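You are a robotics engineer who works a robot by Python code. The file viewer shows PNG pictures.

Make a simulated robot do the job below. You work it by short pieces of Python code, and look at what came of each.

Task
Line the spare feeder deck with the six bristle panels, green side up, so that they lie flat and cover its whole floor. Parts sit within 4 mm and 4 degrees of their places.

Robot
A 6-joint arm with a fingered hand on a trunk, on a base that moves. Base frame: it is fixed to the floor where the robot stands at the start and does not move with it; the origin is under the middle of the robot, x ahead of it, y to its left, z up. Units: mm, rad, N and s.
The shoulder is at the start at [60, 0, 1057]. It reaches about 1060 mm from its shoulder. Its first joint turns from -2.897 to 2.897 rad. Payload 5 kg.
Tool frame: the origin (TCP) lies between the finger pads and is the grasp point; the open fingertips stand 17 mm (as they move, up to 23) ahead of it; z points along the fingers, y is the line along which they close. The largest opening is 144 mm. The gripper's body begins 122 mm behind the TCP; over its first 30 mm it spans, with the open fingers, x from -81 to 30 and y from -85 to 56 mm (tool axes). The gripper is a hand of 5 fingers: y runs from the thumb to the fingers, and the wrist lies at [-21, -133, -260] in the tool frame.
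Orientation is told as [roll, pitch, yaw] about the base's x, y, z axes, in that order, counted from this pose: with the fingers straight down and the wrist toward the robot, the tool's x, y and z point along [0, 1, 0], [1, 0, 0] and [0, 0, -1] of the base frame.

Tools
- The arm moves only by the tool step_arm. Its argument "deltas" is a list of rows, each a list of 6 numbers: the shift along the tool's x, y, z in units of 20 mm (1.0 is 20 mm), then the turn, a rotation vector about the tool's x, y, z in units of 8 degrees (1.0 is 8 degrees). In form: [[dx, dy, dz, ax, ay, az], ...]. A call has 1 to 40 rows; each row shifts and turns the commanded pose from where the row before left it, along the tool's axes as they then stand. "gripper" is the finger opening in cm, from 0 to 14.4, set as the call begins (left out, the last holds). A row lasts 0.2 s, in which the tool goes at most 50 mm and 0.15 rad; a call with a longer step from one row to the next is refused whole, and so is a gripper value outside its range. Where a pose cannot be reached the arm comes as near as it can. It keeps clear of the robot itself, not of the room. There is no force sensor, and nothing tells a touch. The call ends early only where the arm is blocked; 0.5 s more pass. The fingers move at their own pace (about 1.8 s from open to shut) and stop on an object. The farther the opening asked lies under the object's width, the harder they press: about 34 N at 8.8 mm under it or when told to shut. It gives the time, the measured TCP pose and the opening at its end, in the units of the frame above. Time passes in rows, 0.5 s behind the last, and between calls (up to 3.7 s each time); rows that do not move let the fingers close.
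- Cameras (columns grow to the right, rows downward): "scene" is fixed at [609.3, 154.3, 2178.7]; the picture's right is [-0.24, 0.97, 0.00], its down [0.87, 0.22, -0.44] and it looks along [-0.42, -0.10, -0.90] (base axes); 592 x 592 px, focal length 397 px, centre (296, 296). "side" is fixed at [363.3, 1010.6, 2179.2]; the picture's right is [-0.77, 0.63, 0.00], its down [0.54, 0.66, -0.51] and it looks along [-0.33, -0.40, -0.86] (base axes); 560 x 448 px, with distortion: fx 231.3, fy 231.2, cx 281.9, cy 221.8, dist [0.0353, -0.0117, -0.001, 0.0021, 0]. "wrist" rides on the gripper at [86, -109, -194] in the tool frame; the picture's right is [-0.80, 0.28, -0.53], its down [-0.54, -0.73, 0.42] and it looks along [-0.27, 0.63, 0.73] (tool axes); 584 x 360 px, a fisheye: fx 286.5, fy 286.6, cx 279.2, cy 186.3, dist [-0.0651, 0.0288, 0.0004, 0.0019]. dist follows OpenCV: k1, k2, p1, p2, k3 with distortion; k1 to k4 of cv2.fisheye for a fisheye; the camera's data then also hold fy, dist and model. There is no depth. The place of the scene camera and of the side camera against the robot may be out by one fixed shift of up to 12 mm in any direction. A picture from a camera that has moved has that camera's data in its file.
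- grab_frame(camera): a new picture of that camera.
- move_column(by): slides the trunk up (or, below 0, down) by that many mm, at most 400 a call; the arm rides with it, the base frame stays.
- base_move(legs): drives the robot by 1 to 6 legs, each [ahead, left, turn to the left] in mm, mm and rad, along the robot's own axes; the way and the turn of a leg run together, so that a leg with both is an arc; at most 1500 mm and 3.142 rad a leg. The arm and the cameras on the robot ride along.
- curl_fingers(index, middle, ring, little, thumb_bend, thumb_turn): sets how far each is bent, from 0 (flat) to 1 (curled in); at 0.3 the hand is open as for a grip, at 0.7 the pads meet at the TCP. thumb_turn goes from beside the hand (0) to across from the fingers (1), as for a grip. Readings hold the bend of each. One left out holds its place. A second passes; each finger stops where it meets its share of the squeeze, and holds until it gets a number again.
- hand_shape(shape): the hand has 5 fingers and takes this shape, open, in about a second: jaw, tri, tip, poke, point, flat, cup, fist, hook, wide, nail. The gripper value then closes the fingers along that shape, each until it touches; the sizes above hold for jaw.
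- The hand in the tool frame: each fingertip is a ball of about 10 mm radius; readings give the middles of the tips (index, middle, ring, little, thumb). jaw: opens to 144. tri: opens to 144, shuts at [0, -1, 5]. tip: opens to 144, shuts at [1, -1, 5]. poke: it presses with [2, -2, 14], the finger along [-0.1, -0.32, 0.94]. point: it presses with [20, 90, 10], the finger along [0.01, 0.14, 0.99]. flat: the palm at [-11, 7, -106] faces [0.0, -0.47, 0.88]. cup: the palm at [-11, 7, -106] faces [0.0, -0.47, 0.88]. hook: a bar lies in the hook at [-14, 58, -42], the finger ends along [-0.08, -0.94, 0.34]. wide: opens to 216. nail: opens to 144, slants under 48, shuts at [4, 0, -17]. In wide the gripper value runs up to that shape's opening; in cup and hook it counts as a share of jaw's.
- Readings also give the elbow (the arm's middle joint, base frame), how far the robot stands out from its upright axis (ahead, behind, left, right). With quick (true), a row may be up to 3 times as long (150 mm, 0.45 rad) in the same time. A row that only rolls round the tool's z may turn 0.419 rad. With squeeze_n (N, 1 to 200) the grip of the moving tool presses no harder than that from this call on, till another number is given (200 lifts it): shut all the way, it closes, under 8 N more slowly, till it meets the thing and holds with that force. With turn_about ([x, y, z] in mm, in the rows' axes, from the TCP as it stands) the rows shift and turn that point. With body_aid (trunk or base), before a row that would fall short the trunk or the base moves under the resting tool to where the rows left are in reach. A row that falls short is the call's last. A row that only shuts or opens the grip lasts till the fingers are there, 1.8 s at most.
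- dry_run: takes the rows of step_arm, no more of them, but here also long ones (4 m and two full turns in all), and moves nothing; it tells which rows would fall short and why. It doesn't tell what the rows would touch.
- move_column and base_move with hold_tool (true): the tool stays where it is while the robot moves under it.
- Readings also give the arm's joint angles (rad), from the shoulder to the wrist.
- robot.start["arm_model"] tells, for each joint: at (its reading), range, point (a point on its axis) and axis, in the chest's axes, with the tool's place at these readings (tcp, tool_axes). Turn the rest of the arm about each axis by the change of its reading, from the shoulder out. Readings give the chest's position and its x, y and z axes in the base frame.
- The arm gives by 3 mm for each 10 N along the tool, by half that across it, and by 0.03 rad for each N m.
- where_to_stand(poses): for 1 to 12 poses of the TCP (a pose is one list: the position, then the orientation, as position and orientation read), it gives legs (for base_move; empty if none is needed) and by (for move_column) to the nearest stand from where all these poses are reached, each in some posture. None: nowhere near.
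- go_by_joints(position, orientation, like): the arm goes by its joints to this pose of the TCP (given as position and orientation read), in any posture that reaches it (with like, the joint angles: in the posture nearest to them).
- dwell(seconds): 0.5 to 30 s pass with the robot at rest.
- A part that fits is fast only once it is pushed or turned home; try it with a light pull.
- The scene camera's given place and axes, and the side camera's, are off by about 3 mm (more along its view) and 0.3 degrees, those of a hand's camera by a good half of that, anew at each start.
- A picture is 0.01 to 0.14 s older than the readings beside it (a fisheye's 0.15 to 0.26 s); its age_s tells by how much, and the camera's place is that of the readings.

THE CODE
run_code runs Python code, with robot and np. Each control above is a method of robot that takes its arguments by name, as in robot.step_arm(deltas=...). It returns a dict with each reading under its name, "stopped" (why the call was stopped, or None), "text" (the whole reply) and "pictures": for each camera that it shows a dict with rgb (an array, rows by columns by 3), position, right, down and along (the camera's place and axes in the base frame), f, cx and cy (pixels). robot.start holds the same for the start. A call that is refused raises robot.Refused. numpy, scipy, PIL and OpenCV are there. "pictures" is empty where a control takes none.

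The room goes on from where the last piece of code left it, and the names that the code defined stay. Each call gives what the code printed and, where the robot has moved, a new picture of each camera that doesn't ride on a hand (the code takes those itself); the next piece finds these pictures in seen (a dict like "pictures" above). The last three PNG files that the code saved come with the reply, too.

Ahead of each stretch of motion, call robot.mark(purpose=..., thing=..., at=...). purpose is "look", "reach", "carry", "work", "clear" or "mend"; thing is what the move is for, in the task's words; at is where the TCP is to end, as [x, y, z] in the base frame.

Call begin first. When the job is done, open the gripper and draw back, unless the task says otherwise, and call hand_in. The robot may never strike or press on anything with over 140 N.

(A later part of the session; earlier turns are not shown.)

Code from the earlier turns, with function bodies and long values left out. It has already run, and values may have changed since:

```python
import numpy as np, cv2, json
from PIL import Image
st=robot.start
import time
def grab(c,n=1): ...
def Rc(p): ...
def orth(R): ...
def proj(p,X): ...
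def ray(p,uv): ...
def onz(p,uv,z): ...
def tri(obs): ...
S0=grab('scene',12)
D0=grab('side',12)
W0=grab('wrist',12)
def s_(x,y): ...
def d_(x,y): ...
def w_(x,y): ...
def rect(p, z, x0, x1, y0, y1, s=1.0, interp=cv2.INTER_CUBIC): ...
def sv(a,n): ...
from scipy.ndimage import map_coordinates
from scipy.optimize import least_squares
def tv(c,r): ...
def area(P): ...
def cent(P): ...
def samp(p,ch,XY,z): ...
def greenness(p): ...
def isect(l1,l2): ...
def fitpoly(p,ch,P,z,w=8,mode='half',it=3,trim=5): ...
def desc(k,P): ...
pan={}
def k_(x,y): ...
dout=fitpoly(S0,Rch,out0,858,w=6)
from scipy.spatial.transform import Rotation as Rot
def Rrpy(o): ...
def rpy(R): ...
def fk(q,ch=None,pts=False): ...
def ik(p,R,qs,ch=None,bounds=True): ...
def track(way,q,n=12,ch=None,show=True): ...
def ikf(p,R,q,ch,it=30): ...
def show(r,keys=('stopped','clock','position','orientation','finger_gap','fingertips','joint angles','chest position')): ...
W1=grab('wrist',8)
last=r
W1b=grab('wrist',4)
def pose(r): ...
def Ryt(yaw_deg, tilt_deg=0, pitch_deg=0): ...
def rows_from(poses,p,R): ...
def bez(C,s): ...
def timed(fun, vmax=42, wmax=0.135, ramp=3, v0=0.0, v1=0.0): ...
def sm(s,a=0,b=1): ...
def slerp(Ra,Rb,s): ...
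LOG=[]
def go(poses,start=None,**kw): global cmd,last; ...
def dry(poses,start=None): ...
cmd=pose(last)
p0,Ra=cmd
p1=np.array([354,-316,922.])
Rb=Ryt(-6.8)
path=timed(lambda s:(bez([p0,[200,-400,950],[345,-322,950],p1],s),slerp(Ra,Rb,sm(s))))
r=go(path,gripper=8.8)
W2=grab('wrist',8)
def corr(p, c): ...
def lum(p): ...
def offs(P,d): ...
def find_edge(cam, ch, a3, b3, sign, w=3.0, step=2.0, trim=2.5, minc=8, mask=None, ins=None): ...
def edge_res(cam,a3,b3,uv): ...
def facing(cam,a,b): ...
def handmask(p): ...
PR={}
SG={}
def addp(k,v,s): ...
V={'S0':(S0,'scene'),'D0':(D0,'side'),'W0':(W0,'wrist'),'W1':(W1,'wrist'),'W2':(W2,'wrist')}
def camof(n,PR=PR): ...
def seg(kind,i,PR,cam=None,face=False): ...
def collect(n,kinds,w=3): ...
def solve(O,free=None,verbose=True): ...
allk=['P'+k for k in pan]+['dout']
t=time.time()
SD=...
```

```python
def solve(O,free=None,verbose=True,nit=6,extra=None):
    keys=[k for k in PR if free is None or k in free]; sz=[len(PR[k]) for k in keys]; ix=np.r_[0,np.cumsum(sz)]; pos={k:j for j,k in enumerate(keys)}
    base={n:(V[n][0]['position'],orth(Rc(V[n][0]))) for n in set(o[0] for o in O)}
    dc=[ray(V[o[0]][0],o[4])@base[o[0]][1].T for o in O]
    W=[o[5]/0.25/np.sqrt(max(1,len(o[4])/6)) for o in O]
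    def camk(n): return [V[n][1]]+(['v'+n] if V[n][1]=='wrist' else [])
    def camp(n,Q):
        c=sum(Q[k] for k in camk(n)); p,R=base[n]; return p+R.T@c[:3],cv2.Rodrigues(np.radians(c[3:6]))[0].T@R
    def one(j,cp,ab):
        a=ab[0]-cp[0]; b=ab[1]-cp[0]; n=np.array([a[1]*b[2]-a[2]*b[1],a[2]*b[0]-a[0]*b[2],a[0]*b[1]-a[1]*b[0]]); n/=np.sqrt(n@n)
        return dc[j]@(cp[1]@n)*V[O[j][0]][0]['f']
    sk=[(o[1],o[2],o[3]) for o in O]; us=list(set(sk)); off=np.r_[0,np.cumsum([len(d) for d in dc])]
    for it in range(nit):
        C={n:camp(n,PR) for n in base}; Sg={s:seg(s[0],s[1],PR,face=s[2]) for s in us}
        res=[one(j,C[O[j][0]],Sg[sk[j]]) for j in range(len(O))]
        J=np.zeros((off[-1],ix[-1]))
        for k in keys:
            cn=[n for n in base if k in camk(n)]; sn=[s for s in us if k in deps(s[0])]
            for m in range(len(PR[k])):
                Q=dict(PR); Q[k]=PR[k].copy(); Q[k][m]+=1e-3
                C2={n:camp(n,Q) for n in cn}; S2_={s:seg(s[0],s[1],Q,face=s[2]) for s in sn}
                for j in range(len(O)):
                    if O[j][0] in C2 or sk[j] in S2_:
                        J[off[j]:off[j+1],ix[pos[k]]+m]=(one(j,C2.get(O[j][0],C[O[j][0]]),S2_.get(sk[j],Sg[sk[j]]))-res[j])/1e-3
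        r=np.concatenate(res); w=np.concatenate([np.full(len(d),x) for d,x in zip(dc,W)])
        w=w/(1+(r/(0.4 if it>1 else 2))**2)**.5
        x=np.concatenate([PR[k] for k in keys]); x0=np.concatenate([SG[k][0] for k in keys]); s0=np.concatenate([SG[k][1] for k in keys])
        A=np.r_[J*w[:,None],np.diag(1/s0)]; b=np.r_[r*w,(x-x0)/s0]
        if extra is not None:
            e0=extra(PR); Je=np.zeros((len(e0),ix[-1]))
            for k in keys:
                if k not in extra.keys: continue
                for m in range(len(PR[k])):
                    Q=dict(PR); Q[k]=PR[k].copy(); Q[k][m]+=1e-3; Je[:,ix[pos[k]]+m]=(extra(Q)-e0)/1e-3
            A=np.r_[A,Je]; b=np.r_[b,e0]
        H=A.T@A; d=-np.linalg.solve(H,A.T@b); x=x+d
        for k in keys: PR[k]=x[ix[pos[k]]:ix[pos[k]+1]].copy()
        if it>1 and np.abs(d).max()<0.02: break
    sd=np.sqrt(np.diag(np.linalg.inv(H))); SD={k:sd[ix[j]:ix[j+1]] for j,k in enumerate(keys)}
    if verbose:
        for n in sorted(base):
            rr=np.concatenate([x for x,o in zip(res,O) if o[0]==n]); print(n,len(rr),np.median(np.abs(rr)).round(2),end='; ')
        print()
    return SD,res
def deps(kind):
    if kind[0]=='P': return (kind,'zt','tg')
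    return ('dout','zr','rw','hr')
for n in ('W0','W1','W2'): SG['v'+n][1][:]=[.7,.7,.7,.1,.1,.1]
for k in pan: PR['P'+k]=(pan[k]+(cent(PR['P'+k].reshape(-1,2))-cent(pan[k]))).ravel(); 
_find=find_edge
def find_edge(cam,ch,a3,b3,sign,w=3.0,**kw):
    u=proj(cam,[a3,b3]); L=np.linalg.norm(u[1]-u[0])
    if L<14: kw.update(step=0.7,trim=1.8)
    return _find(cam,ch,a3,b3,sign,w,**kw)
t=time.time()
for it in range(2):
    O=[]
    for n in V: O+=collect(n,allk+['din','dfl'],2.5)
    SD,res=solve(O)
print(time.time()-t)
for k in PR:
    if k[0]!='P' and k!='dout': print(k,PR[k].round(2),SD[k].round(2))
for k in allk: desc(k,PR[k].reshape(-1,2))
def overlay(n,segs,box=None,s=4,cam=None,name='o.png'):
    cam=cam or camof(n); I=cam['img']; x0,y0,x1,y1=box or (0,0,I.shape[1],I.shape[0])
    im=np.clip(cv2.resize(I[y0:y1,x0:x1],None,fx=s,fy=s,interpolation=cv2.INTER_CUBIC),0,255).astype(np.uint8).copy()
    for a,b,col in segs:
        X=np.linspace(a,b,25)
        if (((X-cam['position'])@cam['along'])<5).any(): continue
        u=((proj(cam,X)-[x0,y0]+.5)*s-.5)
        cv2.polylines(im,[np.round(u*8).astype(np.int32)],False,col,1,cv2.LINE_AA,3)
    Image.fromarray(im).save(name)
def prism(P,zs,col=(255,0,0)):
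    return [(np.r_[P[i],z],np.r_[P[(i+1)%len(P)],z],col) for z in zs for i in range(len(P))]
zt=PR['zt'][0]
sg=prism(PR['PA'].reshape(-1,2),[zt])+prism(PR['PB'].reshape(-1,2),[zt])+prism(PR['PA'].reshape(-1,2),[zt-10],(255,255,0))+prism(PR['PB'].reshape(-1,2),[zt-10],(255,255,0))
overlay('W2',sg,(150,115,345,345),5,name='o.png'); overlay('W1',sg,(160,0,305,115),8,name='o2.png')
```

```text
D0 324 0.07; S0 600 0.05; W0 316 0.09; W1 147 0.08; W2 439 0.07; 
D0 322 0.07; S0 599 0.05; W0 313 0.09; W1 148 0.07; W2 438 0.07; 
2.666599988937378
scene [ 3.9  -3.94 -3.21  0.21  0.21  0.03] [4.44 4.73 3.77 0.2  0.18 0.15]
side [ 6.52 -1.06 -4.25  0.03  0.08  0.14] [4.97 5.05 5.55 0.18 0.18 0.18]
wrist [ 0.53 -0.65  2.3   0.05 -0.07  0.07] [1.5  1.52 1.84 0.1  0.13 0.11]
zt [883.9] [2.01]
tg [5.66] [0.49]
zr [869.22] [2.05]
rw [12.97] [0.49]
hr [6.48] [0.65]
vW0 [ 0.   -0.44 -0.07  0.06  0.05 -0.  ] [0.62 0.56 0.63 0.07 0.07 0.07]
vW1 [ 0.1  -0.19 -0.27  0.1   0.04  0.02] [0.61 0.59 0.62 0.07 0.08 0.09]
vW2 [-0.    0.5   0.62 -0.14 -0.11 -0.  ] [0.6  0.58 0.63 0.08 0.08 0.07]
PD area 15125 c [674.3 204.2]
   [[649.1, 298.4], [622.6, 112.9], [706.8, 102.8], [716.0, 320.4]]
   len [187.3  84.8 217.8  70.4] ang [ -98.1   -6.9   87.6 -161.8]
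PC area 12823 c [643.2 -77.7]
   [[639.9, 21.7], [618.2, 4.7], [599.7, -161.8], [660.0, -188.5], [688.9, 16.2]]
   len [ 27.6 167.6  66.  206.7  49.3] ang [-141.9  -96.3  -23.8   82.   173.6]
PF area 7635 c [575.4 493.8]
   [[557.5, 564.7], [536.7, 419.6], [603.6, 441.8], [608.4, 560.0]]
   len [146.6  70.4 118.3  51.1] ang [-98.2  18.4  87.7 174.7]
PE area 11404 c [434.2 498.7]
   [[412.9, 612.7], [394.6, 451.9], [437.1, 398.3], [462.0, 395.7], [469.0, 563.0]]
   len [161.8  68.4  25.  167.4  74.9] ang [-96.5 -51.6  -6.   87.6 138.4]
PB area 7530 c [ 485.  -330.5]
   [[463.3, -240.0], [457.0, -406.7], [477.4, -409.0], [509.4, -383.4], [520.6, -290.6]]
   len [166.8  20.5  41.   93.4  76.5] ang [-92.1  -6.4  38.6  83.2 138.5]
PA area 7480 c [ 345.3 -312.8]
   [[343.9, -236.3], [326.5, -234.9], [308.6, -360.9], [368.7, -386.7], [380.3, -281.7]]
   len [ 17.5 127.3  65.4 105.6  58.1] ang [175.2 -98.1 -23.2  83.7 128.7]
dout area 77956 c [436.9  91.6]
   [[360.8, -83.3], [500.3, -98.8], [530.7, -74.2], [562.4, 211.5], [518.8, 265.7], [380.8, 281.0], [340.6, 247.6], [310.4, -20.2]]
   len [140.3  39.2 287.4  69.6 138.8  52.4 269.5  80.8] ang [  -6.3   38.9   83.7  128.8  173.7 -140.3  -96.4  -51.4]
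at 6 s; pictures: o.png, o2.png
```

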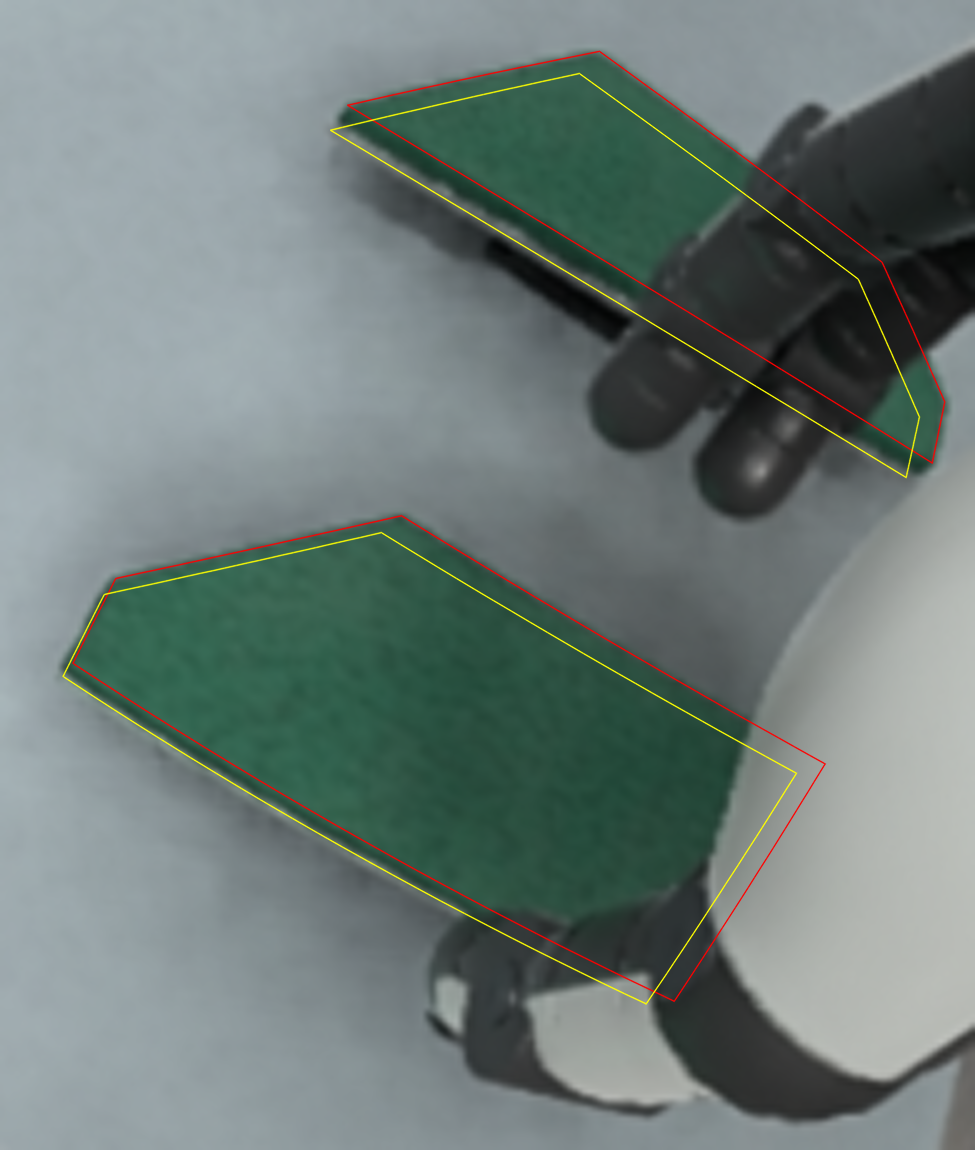

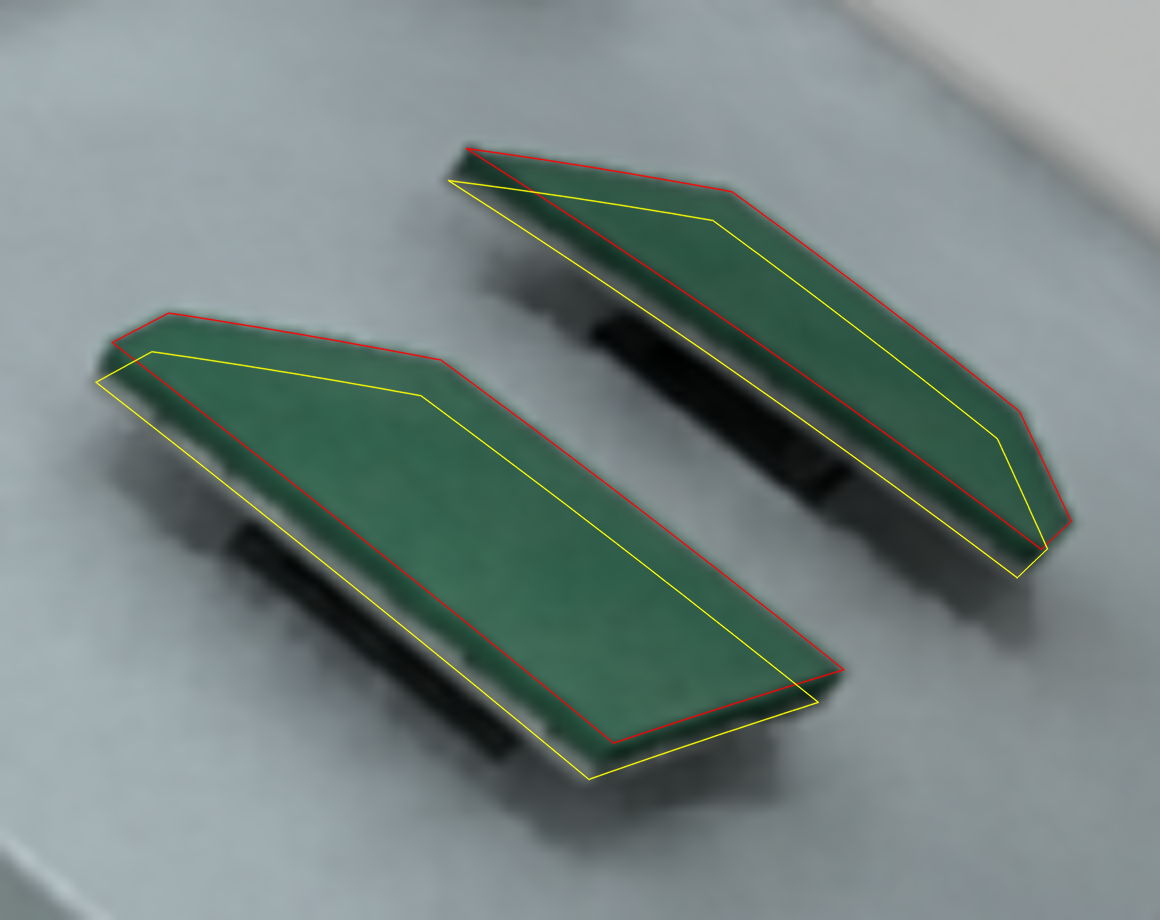

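```python
def R2(a): c,s=np.cos(a),np.sin(a); return np.array([[c,-s],[s,c]])
def lines(P):
    e=np.roll(P,-1,0)-P; e/=np.linalg.norm(e,axis=1)[:,None]; n=np.c_[e[:,1],-e[:,0]]; return n,(n*P).sum(1)
def layout(verbose=True):
    din=offs(PR['dout'].reshape(-1,2),-PR['rw'][0]); dc=cent(din)
    sh={k:PR['P'+k].reshape(-1,2)-cent(PR['P'+k].reshape(-1,2)) for k in 'ABCDEF'}
    guess={'A':(515,182,0),'C':(497,15,180),'D':(448,160,180),'F':(430,-15,180),'B':(378,190,180),'E':(362,20,0)}
    ks='ABCDEF'
    def pl(x): return {k:sh[k]@R2(x[3*i+2]).T+x[3*i:3*i+2] for i,k in enumerate(ks)}
    x0=np.r_[np.concatenate([[*guess[k][:2],np.radians(guess[k][2])] for k in ks]),1,2]
    # contacts: (panel,edge, other, edge)
    rim=[('A',0,4),('A',3,2),('A',4,3),('C',0,1),('C',1,2),('C',4,0),('D',1,4),('F',3,0),('B',1,4),('B',2,5),('B',3,6),('E',0,6),('E',1,7),('E',2,0)]
    seam=[('A',2,'C',2),('D',3,'F',1),('B',4,'E',4),('A',1,'D',0),('F',0,'C',3),('D',0,'C',3),('B',0,'D',2),('F',2,'E',3),('D',2,'E',3)]
    def f(x,parts=False):
        Q=pl(x); n,c=lines(din); out=[]; o2=[]
        for k,i,j in rim:
            g=c[j]-Q[k][[i,(i+1)%len(Q[k])]]@n[j]; out+=list(g-x[-2]); o2.append((k,i,'rim',j,g.round(1)))
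        for k,i,k2,j in seam:
            n2,c2=lines(Q[k2]); g=Q[k][[i,(i+1)%len(Q[k])]]@n2[j]-c2[j]; out+=list(g-x[-1]); o2.append((k,i,k2,j,g.round(1)))
        return o2 if parts else np.array(out)
    r=least_squares(f,x0,loss='soft_l1',f_scale=.5)
    if verbose:
        print('rim gap, seam gap',r.x[-2:].round(2))
        for o in f(r.x,True): print(o)
    return {k:(r.x[3*i:3*i+2],r.x[3*i+2]) for i,k in enumerate(ks)},pl(r.x),din,sh
TG,TP,din,SH=layout()
for k in TG: print(k,TG[k][0].round(1),np.degrees(TG[k][1]).round(2))
im=np.full((900,1300,3),255,np.uint8)
def px(P): return np.round(np.c_[(290-P[:,1])*3.2,(570-P[:,0])*3.2]*8).astype(np.int32)
cv2.polylines(im,[px(din)],True,(0,0,0),1,cv2.LINE_AA,3)
for k in TP:
    cv2.polylines(im,[px(TP[k])],True,(0,130,0),1,cv2.LINE_AA,3); cv2.putText(im,k,tuple(int(v) for v in px(TG[k][0][None])[0]//8),0,1,(0,0,0),2)
Image.fromarray(im).save('lay.png')
```

```text
rim gap, seam gap [1.48 1.3 ]
('A', 0, 'rim', 4, array([1.3, 1.7]))
('A', 3, 'rim', 2, array([1.5, 1.4]))
('A', 4, 'rim', 3, array([1.7, 1.5]))
('C', 0, 'rim', 1, array([1.8, 1.4]))
('C', 1, 'rim', 2, array([1.3, 1.2]))
('C', 4, 'rim', 0, array([1.6, 1.5]))
('D', 1, 'rim', 4, array([1.6, 1. ]))
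('F', 3, 'rim', 0, array([0.8, 1.7]))
('B', 1, 'rim', 4, array([1.6, 1.5]))
('B', 2, 'rim', 5, array([2.2, 1.3]))
('B', 3, 'rim', 6, array([1.4, 0.6]))
('E', 0, 'rim', 6, array([1.6, 1.6]))
('E', 1, 'rim', 7, array([1.5, 1.3]))
('E', 2, 'rim', 0, array([1.6, 1.8]))
('A', 2, 'C', 2, array([1.2, 1.8]))
('D', 3, 'F', 1, array([1.2, 1.2]))
('B', 4, 'E', 4, array([1.5, 1.5]))
('A', 1, 'D', 0, array([1.5, 1.2]))
('F', 0, 'C', 3, array([1.4, 1.1]))
('D', 0, 'C', 3, array([1.2, 1.2]))
('B', 0, 'D', 2, array([1. , 1.4]))
('F', 2, 'E', 3, array([1.3, 1.3]))
('D', 2, 'E', 3, array([1.3, 1.3]))
A [512.3 175.7] -0.09
B [378.5 187.4] 179.92
C [492.2  15.6] 179.98
D [440.6 162.6] 180.1
E [365.   30.9] 0.05
F [427.2  -7.1] 179.99
at 6 s; pictures: lay.png
```

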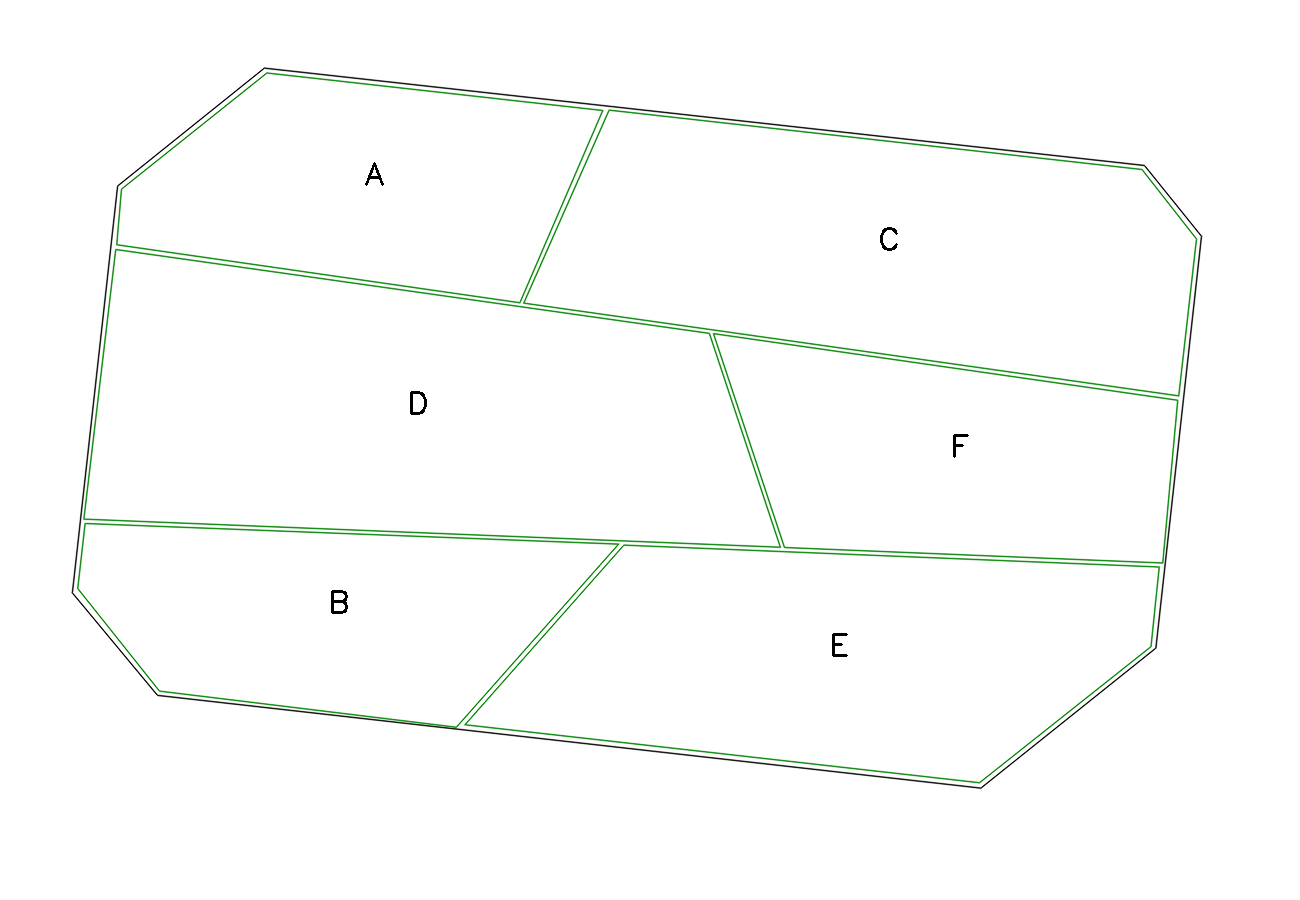

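```python
FE={'A':(3,1),'B':(3,0),'C':(3,1),'D':(2,0),'E':(3,0),'F':(2,0)}  # far edge (fingers), near edge (thumb)
def grasp(k,along=0):
    P=PR['P'+k].reshape(-1,2); n,c=lines(P); i,j=FE[k]; m=n[i]; x=np.array([-m[1],m[0]]); g=cent(P)+x*along
    a=(c[i]-n[i]@g)/(n[i]@m); b=(c[j]-n[j]@g)/(n[j]@m); g=g+m*(a+b)/2
    return g,np.degrees(np.arctan2(m[1],m[0])),a-b
for k in 'ABCDEF': print(k,grasp(k))
g,yaw,wd=grasp('A'); zt=PR['zt'][0]
p1=np.r_[g,zt-3.2+4.8]; p0,Ra=cmd; Rb=Ryt(yaw)
robot.mark(purpose='reach',thing='bristle panel (far-left corner piece)',at=p1.round(1).tolist())
path=timed(lambda s:(bez([p0,np.r_[g,910],p1],s),slerp(Ra,Rb,sm(s))),vmax=14,ramp=2)
r=go(path)
W3=grab('wrist',8); W3['r']=r
sv(cv2.resize(W3['img'][130:345,130:345],None,fx=5,fy=5,interpolation=cv2.INTER_CUBIC),'w.png')
def addview(n,p,c='wrist'):
    V[n]=(p,c)
    if c=='wrist': addp('v'+n,np.zeros(6),[.7,.7,.7,.1,.1,.1])
addview('W3',W3)
for w in (3.5,2.5):
    O=[o for o in O if o[0]!='W3']+collect('W3',allk+['din','dfl'],w); SD,res=solve(O)
for k in PR:
    if k[0]!='P' and k!='dout': print(k,PR[k].round(2),SD[k].round(2))
print(grasp('A'))
```

```text
A (array([ 346.18761186, -312.92107785]), np.float64(-6.2744073132738505), np.float64(60.952963334357875))
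B (array([ 487.67102054, -330.77761535]), np.float64(-6.849218357514583), np.float64(55.73163854444522))
C (array([642.31156115, -77.53009752]), np.float64(-8.03221135016603), np.float64(66.12763828144982))
D (array([673.46423813, 204.22868376]), np.float64(-2.4159101689097113), np.float64(75.23809736031879))
E (array([433.14781118, 498.77006444]), np.float64(-2.3888195976960445), np.float64(66.18820801971694))
F (array([576.59483638, 493.77247433]), np.float64(-2.3360435779818687), np.float64(58.149802787098054))
rows 5 stopped None t 7.1 pos [ 346.4 -311.6  885.2] err [ 0.2  1.3 -0.3] rot err deg [-0.06 -0.05  0.03]
  gap 87.9 tips [[12.0, 54.5, 5.0], [-13.0, 53.0, 4.7], [0.3, -55.5, 4.4]] q [1.126, -0.23, 0.0, 2.183, 0.389, 1.098, -1.66] chest [0.7, -0.3, 908.2]
D0 322 0.07; S0 599 0.04; W0 313 0.1; W1 148 0.08; W2 438 0.08; W3 280 0.07; 
D0 322 0.07; S0 599 0.05; W0 313 0.1; W1 148 0.08; W2 438 0.07; W3 291 0.06; 
scene [ 4.83 -3.72 -3.06  0.2   0.16 -0.01] [4.39 4.73 3.64 0.2  0.17 0.15]
side [ 7.34 -0.65 -4.37  0.04  0.07  0.08] [4.94 5.03 5.46 0.18 0.18 0.18]
wrist [ 0.52 -0.68  2.23  0.03 -0.05  0.08] [1.5  1.51 1.83 0.1  0.12 0.1 ]
zt [882.45] [1.94]
tg [5.74] [0.48]
zr [867.87] [1.98]
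rw [13.1] [0.35]
hr [6.36] [0.42]
vW0 [-0.12 -0.33  0.03  0.03  0.03 -0.04] [0.61 0.55 0.63 0.07 0.07 0.06]
vW1 [-0.12  0.15 -0.1   0.05  0.01 -0.01] [0.6  0.57 0.62 0.07 0.07 0.09]
vW2 [-0.39  0.54  1.57 -0.15 -0.16 -0.06] [0.51 0.49 0.51 0.07 0.07 0.06]
vW3 [ 0.73 -0.49 -1.23  0.08  0.1   0.13] [0.51 0.46 0.51 0.07 0.07 0.06]
(array([ 346.69012875, -313.04625562]), np.float64(-6.414873735698376), np.float64(61.131655796229936))
at 7 s; pictures: scene, side, w.png
```

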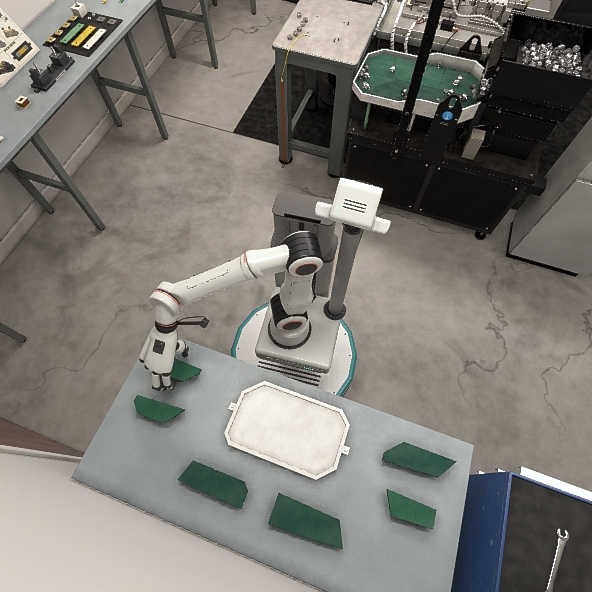

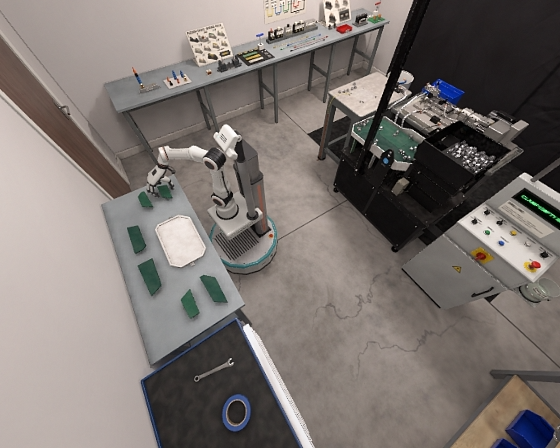

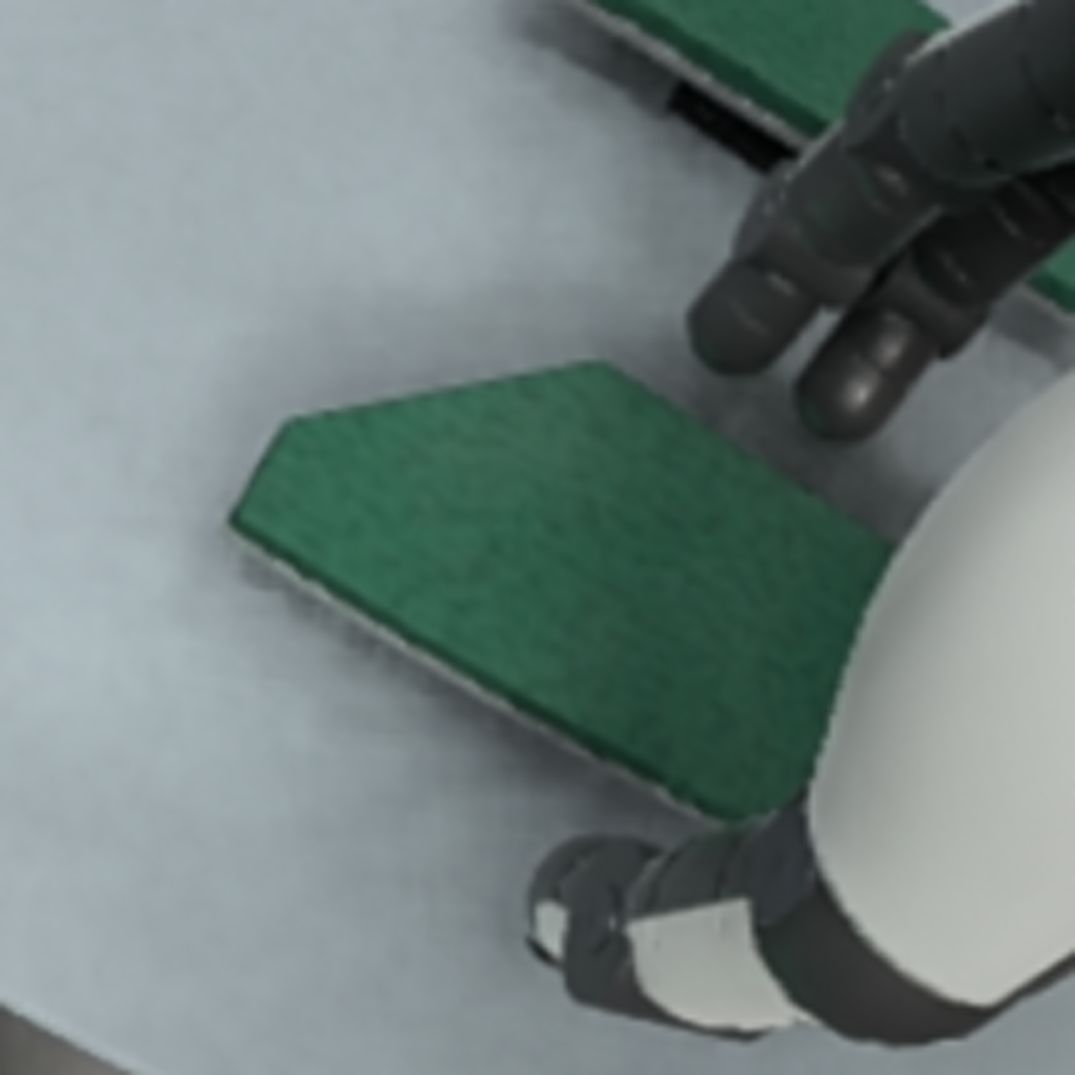

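```python
for n in ('W1','W2','W3'):
    p=V[n][0]; pm,Rm=pose(p['r']); print(n,(Rm.T@(p['position']-pm)).round(2),(Rm.T@p['along']).round(4),(Rm.T@p['right']).round(4))
    cam=camof(n); print('   corr in base',(cam['position']-p['position']).round(2), 'A seen at: z of tcp from view',)
    # TCP implied by the view
    c0=corr(p,PR['wrist']); Rv=orth(Rc(cam)).T@orth(Rc(c0)); print('   tcp read',pm,'implied',(cam['position']+Rv@(pm-c0['position'])).round(2),np.degrees(Rot.from_matrix(Rv).as_rotvec()).round(2))
    q=np.array(p['r']['joint angles']); print('   fk',fk(q,np.array(p['r']['chest position']))[0].round(1),p['r']['chest axes'],p['r']['robot x, y, heading'])
for o,r_ in zip(O,res):
    if o[0] in('W2','W3'): print(o[:4],len(r_),np.median(r_).round(2),r_.std().round(2))
```

```text
W1 [  86.99 -110.09 -194.62] [-0.2694  0.6253  0.7324] [-0.7961  0.2834 -0.5347]
   corr in base [ 1.83 -0.6  -1.13] A seen at: z of tcp from view
   tcp read [ 102.8 -464.7  942.3] implied [ 102.78 -464.6   942.33] [-0.   -0.04  0.03]
   fk [ 102.4 -462.9  942.8] [[1.0, 0.0, 0.0005], [0.0, 1.0, 0.0009], [-0.0005, -0.0009, 1.0]] [-2.3, -1.9, -0.004]
W2 [  88.03 -110.01 -195.03] [-0.2672  0.6269  0.7318] [-0.7957  0.2848 -0.5346]
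   corr in base [ 2.38 -1.34 -2.66] A seen at: z of tcp from view
   tcp read [ 353.1 -316.2  922.7] implied [ 352.84 -316.41  920.64] [0.06 0.22 0.03]
   fk [ 353.3 -314.4  922.4] [[1.0, 0.0, 0.0], [0.0, 1.0, 0.0002], [0.0, -0.0002, 1.0]] [-2.3, -1.9, -0.004]
W3 [  86.15 -107.94 -195.19] [-0.2666  0.6261  0.7329] [-0.7954  0.2865 -0.5341]
   corr in base [ 1.76 -0.82  0.43] A seen at: z of tcp from view
   tcp read [ 346.4 -311.6  885.2] implied [ 346.58 -311.68  886.95] [ 0.01 -0.16 -0.09]
   fk [ 347.4 -311.2  884.8] [[1.0, 0.0, -0.0001], [0.0, 1.0, 0.0003], [0.0001, -0.0003, 1.0]] [-2.3, -1.9, -0.004]
('W2', 'PC', 1, np.True_) 31 0.16 0.09
('W2', 'PC', 3, np.False_) 30 0.06 0.07
('W2', 'PB', 0, np.True_) 25 0.04 0.2
('W2', 'PB', 3, np.False_) 15 0.11 0.07
('W2', 'PB', 4, np.False_) 24 0.02 0.08
('W2', 'PA', 0, np.True_) 7 0.26 0.1
('W2', 'PA', 1, np.True_) 42 0.33 0.14
('W2', 'PA', 3, np.False_) 32 -0.04 0.08
('W2', 'PA', 4, np.False_) 27 -0.03 0.08
('W2', 'dout', 0, np.True_) 54 -0.01 0.04
('W2', 'dout', 1, np.False_) 8 0.05 0.04
('W2', 'dout', 2, np.False_) 38 -0.05 0.03
('W2', 'dout', 7, np.True_) 20 -0.05 0.07
('W2', 'din', 2, np.False_) 41 0.03 0.09
('W2', 'dfl', 2, np.False_) 44 -0.03 0.09
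('W3', 'PC', 3, np.False_) 16 -0.04 0.09
('W3', 'PB', 0, np.True_) 8 0.34 0.12
('W3', 'PB', 3, np.False_) 18 -0.05 0.05
('W3', 'PB', 4, np.False_) 24 0.01 0.08
('W3', 'PA', 0, np.True_) 8 -0.02 0.09
('W3', 'PA', 1, np.True_) 31 -0.05 0.25
('W3', 'PA', 3, np.False_) 5 0.03 0.06
('W3', 'PA', 4, np.False_) 30 0.02 0.09
('W3', 'dout', 0, np.True_) 56 0.03 0.07
('W3', 'dout', 1, np.False_) 7 -0.01 0.04
('W3', 'dout', 2, np.False_) 20 0.03 0.03
('W3', 'dout', 7, np.True_) 21 0.06 0.06
('W3', 'din', 2, np.False_) 22 -0.06 0.08
('W3', 'dfl', 2, np.False_) 25 0.02 0.07
at 7 s; pictures: none, as the robot has not moved
```

```python
g_=robot.grab_frame(camera='wrist'); print(g_['text'],g_['taken'])
W3b=grab('wrist',8); print(W3b['position'],W3['position'],W3b['age_s'],W3['age_s'],W3b['along'],W3['along'])
def shift(a,b,box):
    x0,y0,x1,y1=box; A=lum(a)[y0:y1,x0:x1].astype(np.float32); B=lum(b)[y0:y1,x0:x1].astype(np.float32)
    M=np.eye(2,3,dtype=np.float32); cv2.findTransformECC(A,B,M,cv2.MOTION_TRANSLATION,(3,100,1e-6),None,3); return M[:,2].round(2)
print(shift(W3,W3b,(165,190,260,270)),shift(W3,W3b,(60,20,140,140)),shift(W3,W3b,(262,175,310,220)))
print(shift(W1,W1b,(160,0,305,115)))
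```

```text
taken 
[ 248.3 -214.  1080.2] [ 248.3 -214.  1080.2] 0.247 0.247 [ 0.594  -0.3339 -0.732 ] [ 0.594  -0.3339 -0.732 ]
[-0. -0.] [-0.01  0.  ] [0.01 0.  ]
[-0.17 -0.51]
at 7 s; pictures: none, as the robot has not moved
```

```python
p0,Ra=cmd; p1=p0+[0.3,0,-2.5]
robot.mark(purpose='reach',thing='bristle panel (far-left corner piece)',at=p1.round(1).tolist())
r=go([(p1,Ra)]*4,gripper=5.0,squeeze_n=12)
W4=grab('wrist',8); W4['r']=r
sv(cv2.resize(W4['img'][130:345,130:345],None,fx=5,fy=5,interpolation=cv2.INTER_CUBIC),'w.png')
print(r['text'])
```

```text
rows 4 stopped None t 8.4 pos [ 345.4 -310.8  883.3] err [-1.1  2.1  0.3] rot err deg [-0.18 -0.04  0.03]
  gap 57.7 tips [[12.1, 38.0, 6.5], [-12.6, 37.7, 5.4], [0.0, -40.8, 4.4]] q [1.124, -0.232, 0.0, 2.189, 0.393, 1.091, -1.663] chest [0.6, -0.2, 908.2]
clock: 8.4
position: [345.4, -310.8, 883.3]
orientation: [-0.003, -0.001, -0.109]
finger_gap: 57.7
shape: tri
bend: [0.54, 0.54, 0.97, 0.98, 0.54, 1.0]
fingertips: [[12.1, 38.0, 6.5], [-12.6, 37.7, 5.4], [-34.8, -9.8, -82.9], [-51.9, -10.8, -91.9], [0.0, -40.8, 4.4]]
joint angles: [1.124, -0.232, 0.0, 2.189, 0.393, 1.091, -1.663]
elbow: [42.8, 37.7, 1261.5]
joints allow a turn about the tool's z of: [0.524, -1.222]
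trunk travel left (down, up): [-316.0, 274.0]
robot x, y, heading: [-2.3, -1.9, -0.004]
stands out: [435.0, 319.0, 319.0, 403.0]
chest position: [0.6, -0.2, 908.2]
chest axes: [[1.0, 0.0, 0.0], [0.0, 1.0, 0.0003], [0.0, -0.0003, 1.0]]
at 8 s; pictures: scene, side, w.png
```

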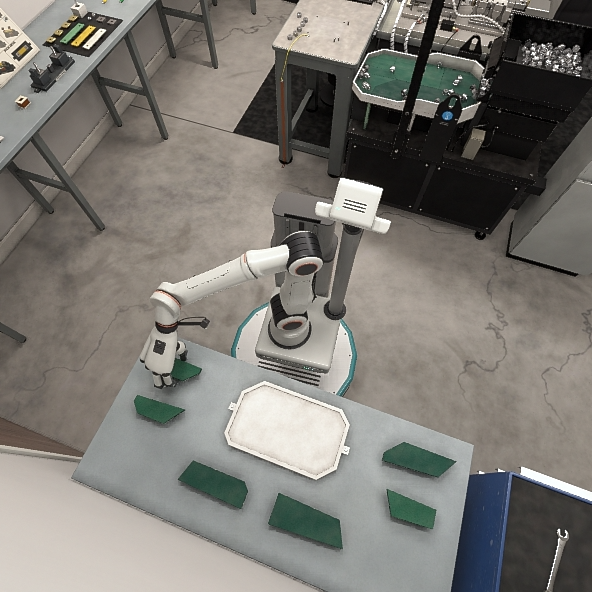

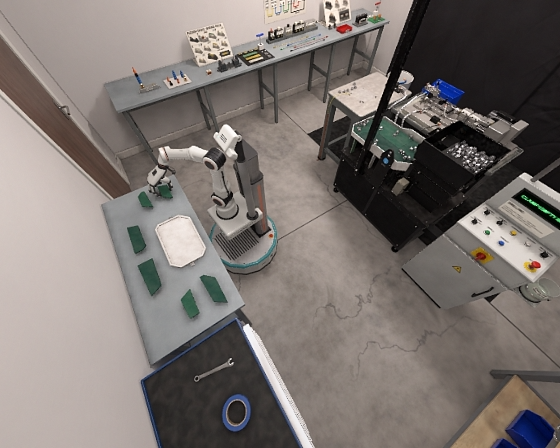

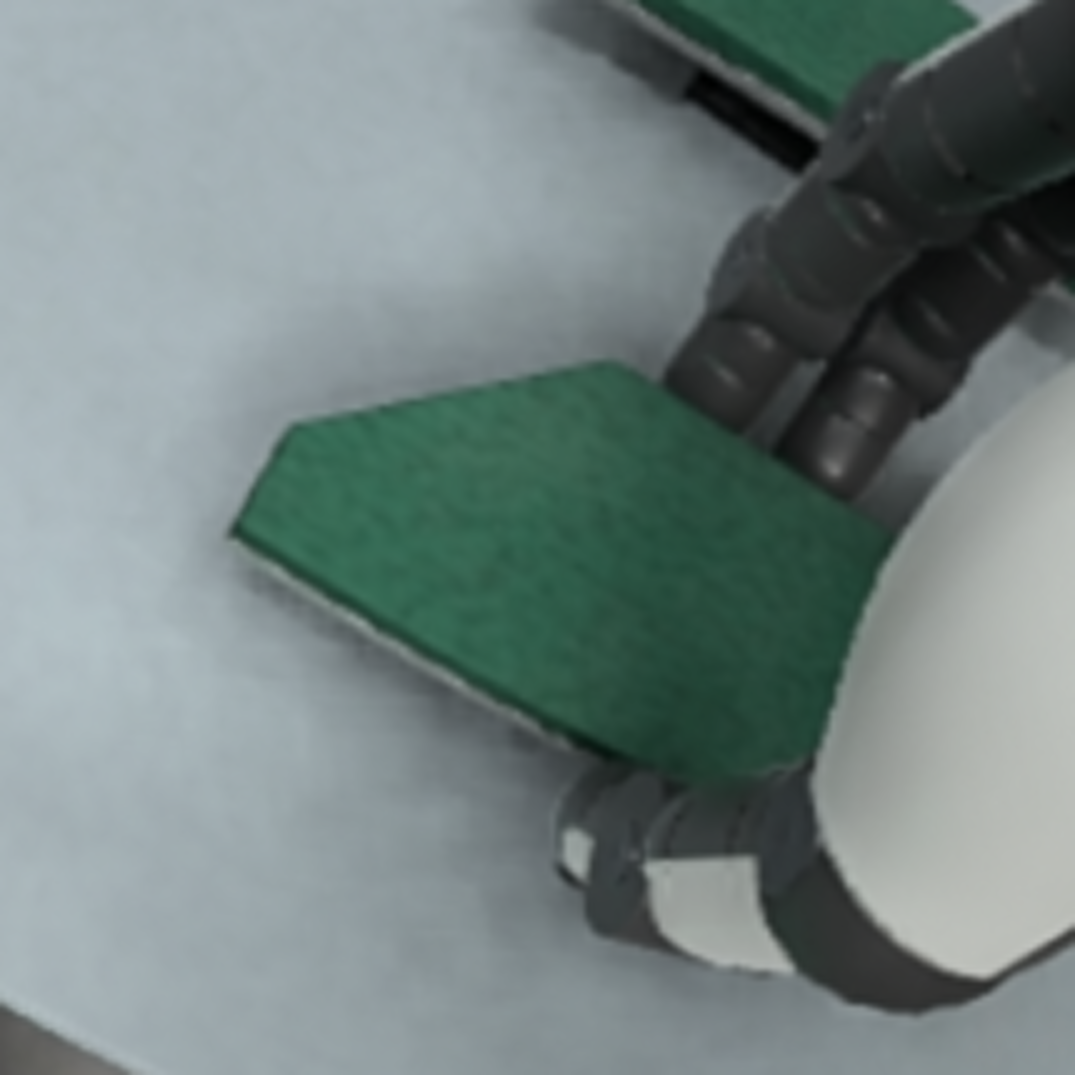

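```python
addp('tw',6,2)
def deps(kind):
    if kind[0]=='P': return (kind,'zt','tg','tw')
    return ('dout','zr','rw','hr')
def seg(kind,i,PR,cam=None,face=False):
    if kind[0]=='P': P=PR[kind].reshape(-1,2); z=PR['zt'][0]-{0:0,1:PR['tg'][0],2:PR['tw'][0]}[int(face)]
    elif kind=='dout': P=PR['dout'].reshape(-1,2); z=PR['zr'][0]
    elif kind=='din': P=offs(PR['dout'].reshape(-1,2),-PR['rw'][0]); z=PR['zr'][0]
    elif kind=='dfl': P=offs(PR['dout'].reshape(-1,2),-PR['rw'][0]); z=PR['zr'][0]-PR['hr'][0]
    return np.r_[P[i],z],np.r_[P[(i+1)%len(P)],z]
def collect(n,kinds,w=3,mask=None):
    cam=camof(n); p,c=V[n]; Gc=greenness(p); Lc=lum(p); Rr=p['img'][...,0]; m=handmask(p); O=[]
    if mask is not None: m=m|mask
    if 'mask' in p: m=m|p['mask']
    for kind in kinds:
        N=8 if kind[0]=='d' else len(PR[kind])//2
        for i in range(N):
            a,b=seg(kind,i,PR); f=int(facing(cam,a,b))
            if kind[0]=='P':
                if f and c=='wrist':
                    f=2; a,b=seg(kind,i,PR,face=f); uv=find_edge(cam,Rr,a,b,-1,w,minc=25,mask=m); wt=0.5
                else:
                    a,b=seg(kind,i,PR,face=f); uv=find_edge(cam,Gc,a,b,1,w,minc=7,mask=m); wt=0.35 if f else 1
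            elif kind=='dout': uv=find_edge(cam,Lc,a,b,1,w,minc=20,mask=m); wt=0.6 if f else 1
            elif kind in('din','dfl'):
                if c!='wrist' or f: continue
                a1,b1=seg('din',i,PR); a2,b2=seg('dfl',i,PR)
                if np.abs(edge_res(cam,a1,b1,proj(cam,(a2+b2)/2)))[0]<2.5: continue
                uv=find_edge(cam,Lc,a,b,-1 if kind=='din' else 1,min(w,2.5),minc=15,mask=m); wt=0.5
            if len(uv)>=3: O.append((n,kind,i,f,uv,wt*{'scene':1,'side':.5,'wrist':1}[c]))
    return O
# nominal mount from the mean of readings; view pose = mean of the camera's reading and the TCP's reading
ms=[]
for p,r_ in [(W0,st),(W1,W1['r']),(W2,W2['r']),(W3,W3['r']),(W4,W4['r'])]:
    pm,Rm=pose(r_); ms.append((Rm.T@(p['position']-pm),orth(Rc(p))@Rm))
print(np.round([m[0] for m in ms],1))
MP=np.array([86,-109,-194.]); MR=orth(np.mean([m[1] for m in ms],0))
def fuse(p,r_):
    pm,Rm=pose(r_); q=dict(p); q['r']=r_
    Rt=orth(Rm+MR.T@orth(Rc(p)) .copy() if False else Rm+(MR.T@orth(Rc(p))).T)
    pt=0.5*pm+0.5*(p['position']-Rt@MP)
    q['position']=pt+Rt@MP; q['right'],q['down'],q['along']=MR@Rt.T; q['tcp']=(pt,Rt); return q
for n,p,r_ in [('W0',W0,st),('W1',W1,W1['r']),('W2',W2,W2['r']),('W3',W3,W3['r']),('W4',W4,W4['r'])]:
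    addview(n,fuse(p,r_))
def tcp_of(n):
    p=V[n][0]; cam=camof(n); c0=corr(p,PR['wrist']); Rv=orth(Rc(cam)).T@orth(Rc(c0)); pt,Rt=p['tcp']
    return cam['position']+Rv@(pt-c0['position']),Rv@Rt
KIND={n:allk+['din','dfl'] for n in V}; KIND['W4']=[k for k in allk if k!='PA']+['din','dfl']
def bundle(ws=(3,2.5)):
    global O,SD,res
    for w in ws:
        O=[]
        for n in KIND: O+=collect(n,KIND[n],w)
        SD,res=solve(O,verbose=w==ws[-1])
def report():
    for k in PR:
        if k[0] not in 'Pv' and k!='dout': print(k,PR[k].round(2),SD[k].round(2))
    for n in V:
        if V[n][1]=='wrist': print(n,'tcp',V[n][0]['tcp'][0].round(1),'implied-read',(tcp_of(n)[0]-V[n][0]['tcp'][0]).round(1),np.degrees(Rot.from_matrix(tcp_of(n)[1]@V[n][0]['tcp'][1].T).as_rotvec()).round(2))
bundle(); report()
```

```text
[[  85.1 -110.1 -195.3]
 [  87.  -110.1 -194.6]
 [  88.  -110.  -195. ]
 [  86.2 -107.9 -195.2]
 [  85.2 -108.3 -194.5]]
D0 325 0.06; S0 601 0.05; W0 313 0.1; W1 147 0.08; W2 441 0.07; W3 294 0.07; W4 212 0.08; 
scene [ 4.33 -4.75 -1.5   0.18  0.16 -0.03] [4.32 4.66 3.56 0.2  0.17 0.14]
side [ 6.27 -1.37 -2.06  0.06  0.07  0.07] [4.92 5.01 5.42 0.18 0.17 0.17]
wrist [ 0.34 -1.02  2.16  0.1  -0.07  0.04] [1.49 1.5  1.83 0.1  0.11 0.1 ]
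zt [882.82] [1.91]
tg [2.23] [1.81]
zr [868.73] [1.95]
rw [13.17] [0.29]
hr [6.28] [0.33]
tw [6.61] [0.38]
W0 tcp [ 101.7 -464.5 1091.6] implied-read [ 0.3 -0.   0.2] [-0.05 -0.04 -0.06]
W1 tcp [ 102.2 -464.3  942.6] implied-read [-0.5  0.1  0.1] [-0.02 -0.01  0.01]
W2 tcp [ 352.8 -315.1  923.2] implied-read [-0.7  0.4 -1.9] [0.1  0.22 0.05]
W3 tcp [ 346.9 -311.5  885.8] implied-read [ 0.4 -0.3  2. ] [ 0.02 -0.14 -0.07]
W4 tcp [ 345.7 -311.2  883.5] implied-read [ 0.8 -0.1 -0.5] [-0.02 -0.05  0.08]
at 8 s; pictures: none, as the robot has not moved
```

```python
for n in ('W2','W3'): SG['v'+n][1][:]=[1.5,1.5,2,.2,.2,.15]
SG['tg'][0][:]=4.5; SG['tg'][1][:]=1
bundle((2.5,)); report()
TG,TP,din,SH=layout(False)
def Tm(p,R): T=np.eye(4); T[:3,:3]=R; T[:3,3]=p; return T
def T2(xy,a,z): return Tm(np.r_[xy,z],Rot.from_rotvec([0,0,a]).as_matrix())
def app(T,X): return np.asarray(X)@T[:3,:3].T+T[:3,3]
def pert(T,x): return T@Tm(x[:3],cv2.Rodrigues(np.radians(np.array(x[3:6],float)))[0])
def panel_edges(cam,k,T,w,mask,edges=None):
    P=SH[k]; out=[]; Gc=greenness(cam); Rr=cam['img'][...,0]; cl=app(np.linalg.inv(T),cam['position']); wr=cam.get('model')=='fisheye'
    for i in range(len(P)):
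        if edges is not None and i not in edges: continue
        a,b=P[i],P[(i+1)%len(P)]; e=b-a; f=np.array([e[1],-e[0]])@(cl[:2]-a)>0
        z=-(PR['tw'][0] if wr else PR['tg'][0]) if f else 0; a,b=np.r_[a,z],np.r_[b,z]
        if f and wr: uv=find_edge(cam,Rr,app(T,a),app(T,b),-1,w,minc=25,mask=mask); wt=.5
        else: uv=find_edge(cam,Gc,app(T,a),app(T,b),1,w,minc=7,mask=mask); wt=.4 if f else 1
        if len(uv)>=3: out.append((cam,i,a,b,uv,wt))
    return out
def fit_panel(k,T0,cams,sig,ws=(5,3,2.2),extra=None,verbose=True,edges=None):
    x=np.zeros(6); masks=[handmask(c)|c.get('mask',np.zeros(c['img'].shape[:2],np.uint8)) for c in cams]
    for w in ws:
        E=[]
        for c,m in zip(cams,masks): E+=panel_edges(c,k,pert(T0,x),w if c.get('model')=='fisheye' else min(w,2.5),m,edges)
        def f(x,parts=False):
            T=pert(T0,x); rs=[edge_res(c,app(T,a),app(T,b),uv)*(1 if parts else wt/.25/np.sqrt(max(1,len(uv)/6))) for c,i,a,b,uv,wt in E]
            if parts: return rs
            return np.concatenate(rs+[x/np.array(sig)]+([extra(T)] if extra else []))
        r=least_squares(f,x,loss='soft_l1',f_scale=.7,diff_step=None,x_scale=1.0); x=r.x
    sd=np.sqrt(np.diag(np.linalg.inv(r.jac.T@r.jac)))
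    if verbose:
        print('fit',k,'d',x.round(2),'sd',sd.round(2)); print('  ',[(('w' if e[0].get('model')=='fisheye' else 's'),e[1],len(q),float(np.median(q).round(2)),float(q.std().round(2))) for e,q in zip(E,f(x,True))])
    return pert(T0,x)
def pseg(k,T,cols=((255,0,0),(255,255,0))):
    P=SH[k]; return [(app(T,np.r_[P[i],z]),app(T,np.r_[P[(i+1)%len(P)],z]),c) for z,c in zip((0,-10),cols) for i in range(len(P))]
def tipdist(k,Tin,r_):
    P=SH[k]; n,c=lines(P); Ti=np.linalg.inv(Tin); out=[]
    for t,e in ((0,FE[k][0]),(1,FE[k][0]),(4,FE[k][1])):
        X=app(Ti,r_['fingertips'][t]); out.append((round(float(n[e]@X[:2]-c[e]),2),round(float(X[2]),2)))
    return out
HOME={k:T2(cent(PR['P'+k].reshape(-1,2)),0,PR['zt'][0]) for k in SH}
TA4=fit_panel('A',HOME['A'],[camof('W4')],[3,3,1.5,1.5,1.5,3])
Tin=np.linalg.inv(Tm(*tcp_of('W4')))@TA4; print(Tin.round(3)); print('tip: distance from edge, height vs top',tipdist('A',Tin,W4['r']))
pt,Rt=tcp_of('W4')
def ball(c,rad=9.5):
    cam=camof('W4'); d=(c-cam['position']); d/=np.linalg.norm(d); u=np.cross(d,[0,0,1]); u/=np.linalg.norm(u); v=np.cross(d,u); a=np.linspace(0,2*np.pi,25)
    X=c+rad*(np.outer(np.cos(a),u)+np.outer(np.sin(a),v)); return [(X[i],X[i+1],(0,255,255)) for i in range(24)]
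overlay('W4',pseg('A',TA4)+sum([ball(pt+Rt@W4['r']['fingertips'][i]) for i in (0,1,4)],[]),(160,170,330,330),7)
pt,Rt=tcp_of('W3')
overlay('W3',sum([ball(pt+Rt@W3['r']['fingertips'][i]) for i in (0,1,4)],[]),(220,170,330,330),7,name='o2.png')
```

```text
D0 325 0.06; S0 600 0.05; W0 312 0.1; W1 147 0.09; W2 440 0.06; W3 295 0.06; W4 211 0.07; 
scene [ 4.28 -4.4  -0.9   0.2   0.16 -0.01] [4.35 4.66 3.67 0.2  0.17 0.15]
side [ 5.9  -1.64 -1.62  0.06  0.07  0.08] [4.95 5.03 5.48 0.18 0.18 0.18]
wrist [ 0.36 -1.04  2.13  0.11 -0.05  0.04] [1.5  1.51 1.84 0.1  0.12 0.11]
zt [883.3] [1.98]
tg [3.92] [0.92]
zr [869.18] [2.01]
rw [13.15] [0.29]
hr [6.29] [0.33]
tw [6.67] [0.37]
W0 tcp [ 101.7 -464.5 1091.6] implied-read [0.3 0.  0.1] [-0.03 -0.03 -0.06]
W1 tcp [ 102.2 -464.3  942.6] implied-read [-0.4  0.1  0.1] [-0.02 -0.01  0.01]
W2 tcp [ 352.8 -315.1  923.2] implied-read [-0.8  0.1 -1.8] [0.21 0.27 0.1 ]
W3 tcp [ 346.9 -311.5  885.8] implied-read [ 0.  -0.4  2.5] [ 0.05 -0.06 -0.07]
W4 tcp [ 345.7 -311.2  883.5] implied-read [ 0.6 -0.1 -0.4] [-0.   -0.03  0.06]
fit A d [-3.42  0.45  0.62 -0.85 -1.29  0.2 ] sd [0.6  0.22 1.44 0.99 1.24 0.44]
   [('w', 0, 8, 0.09, 0.16), ('w', 1, 34, 0.01, 0.16), ('w', 3, 3, 0.04, 0.02), ('w', 4, 31, -0.02, 0.08)]
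[[ 0.111  0.994  0.01  -1.724]
 [ 0.994 -0.111 -0.023 -4.279]
 [-0.022  0.012 -1.    -0.836]
 [ 0.     0.     0.     1.   ]]
tip: distance from edge, height vs top [(10.58, -8.17), (10.31, -7.3), (7.06, -4.38)]
at 8 s; pictures: o.png, o2.png
```

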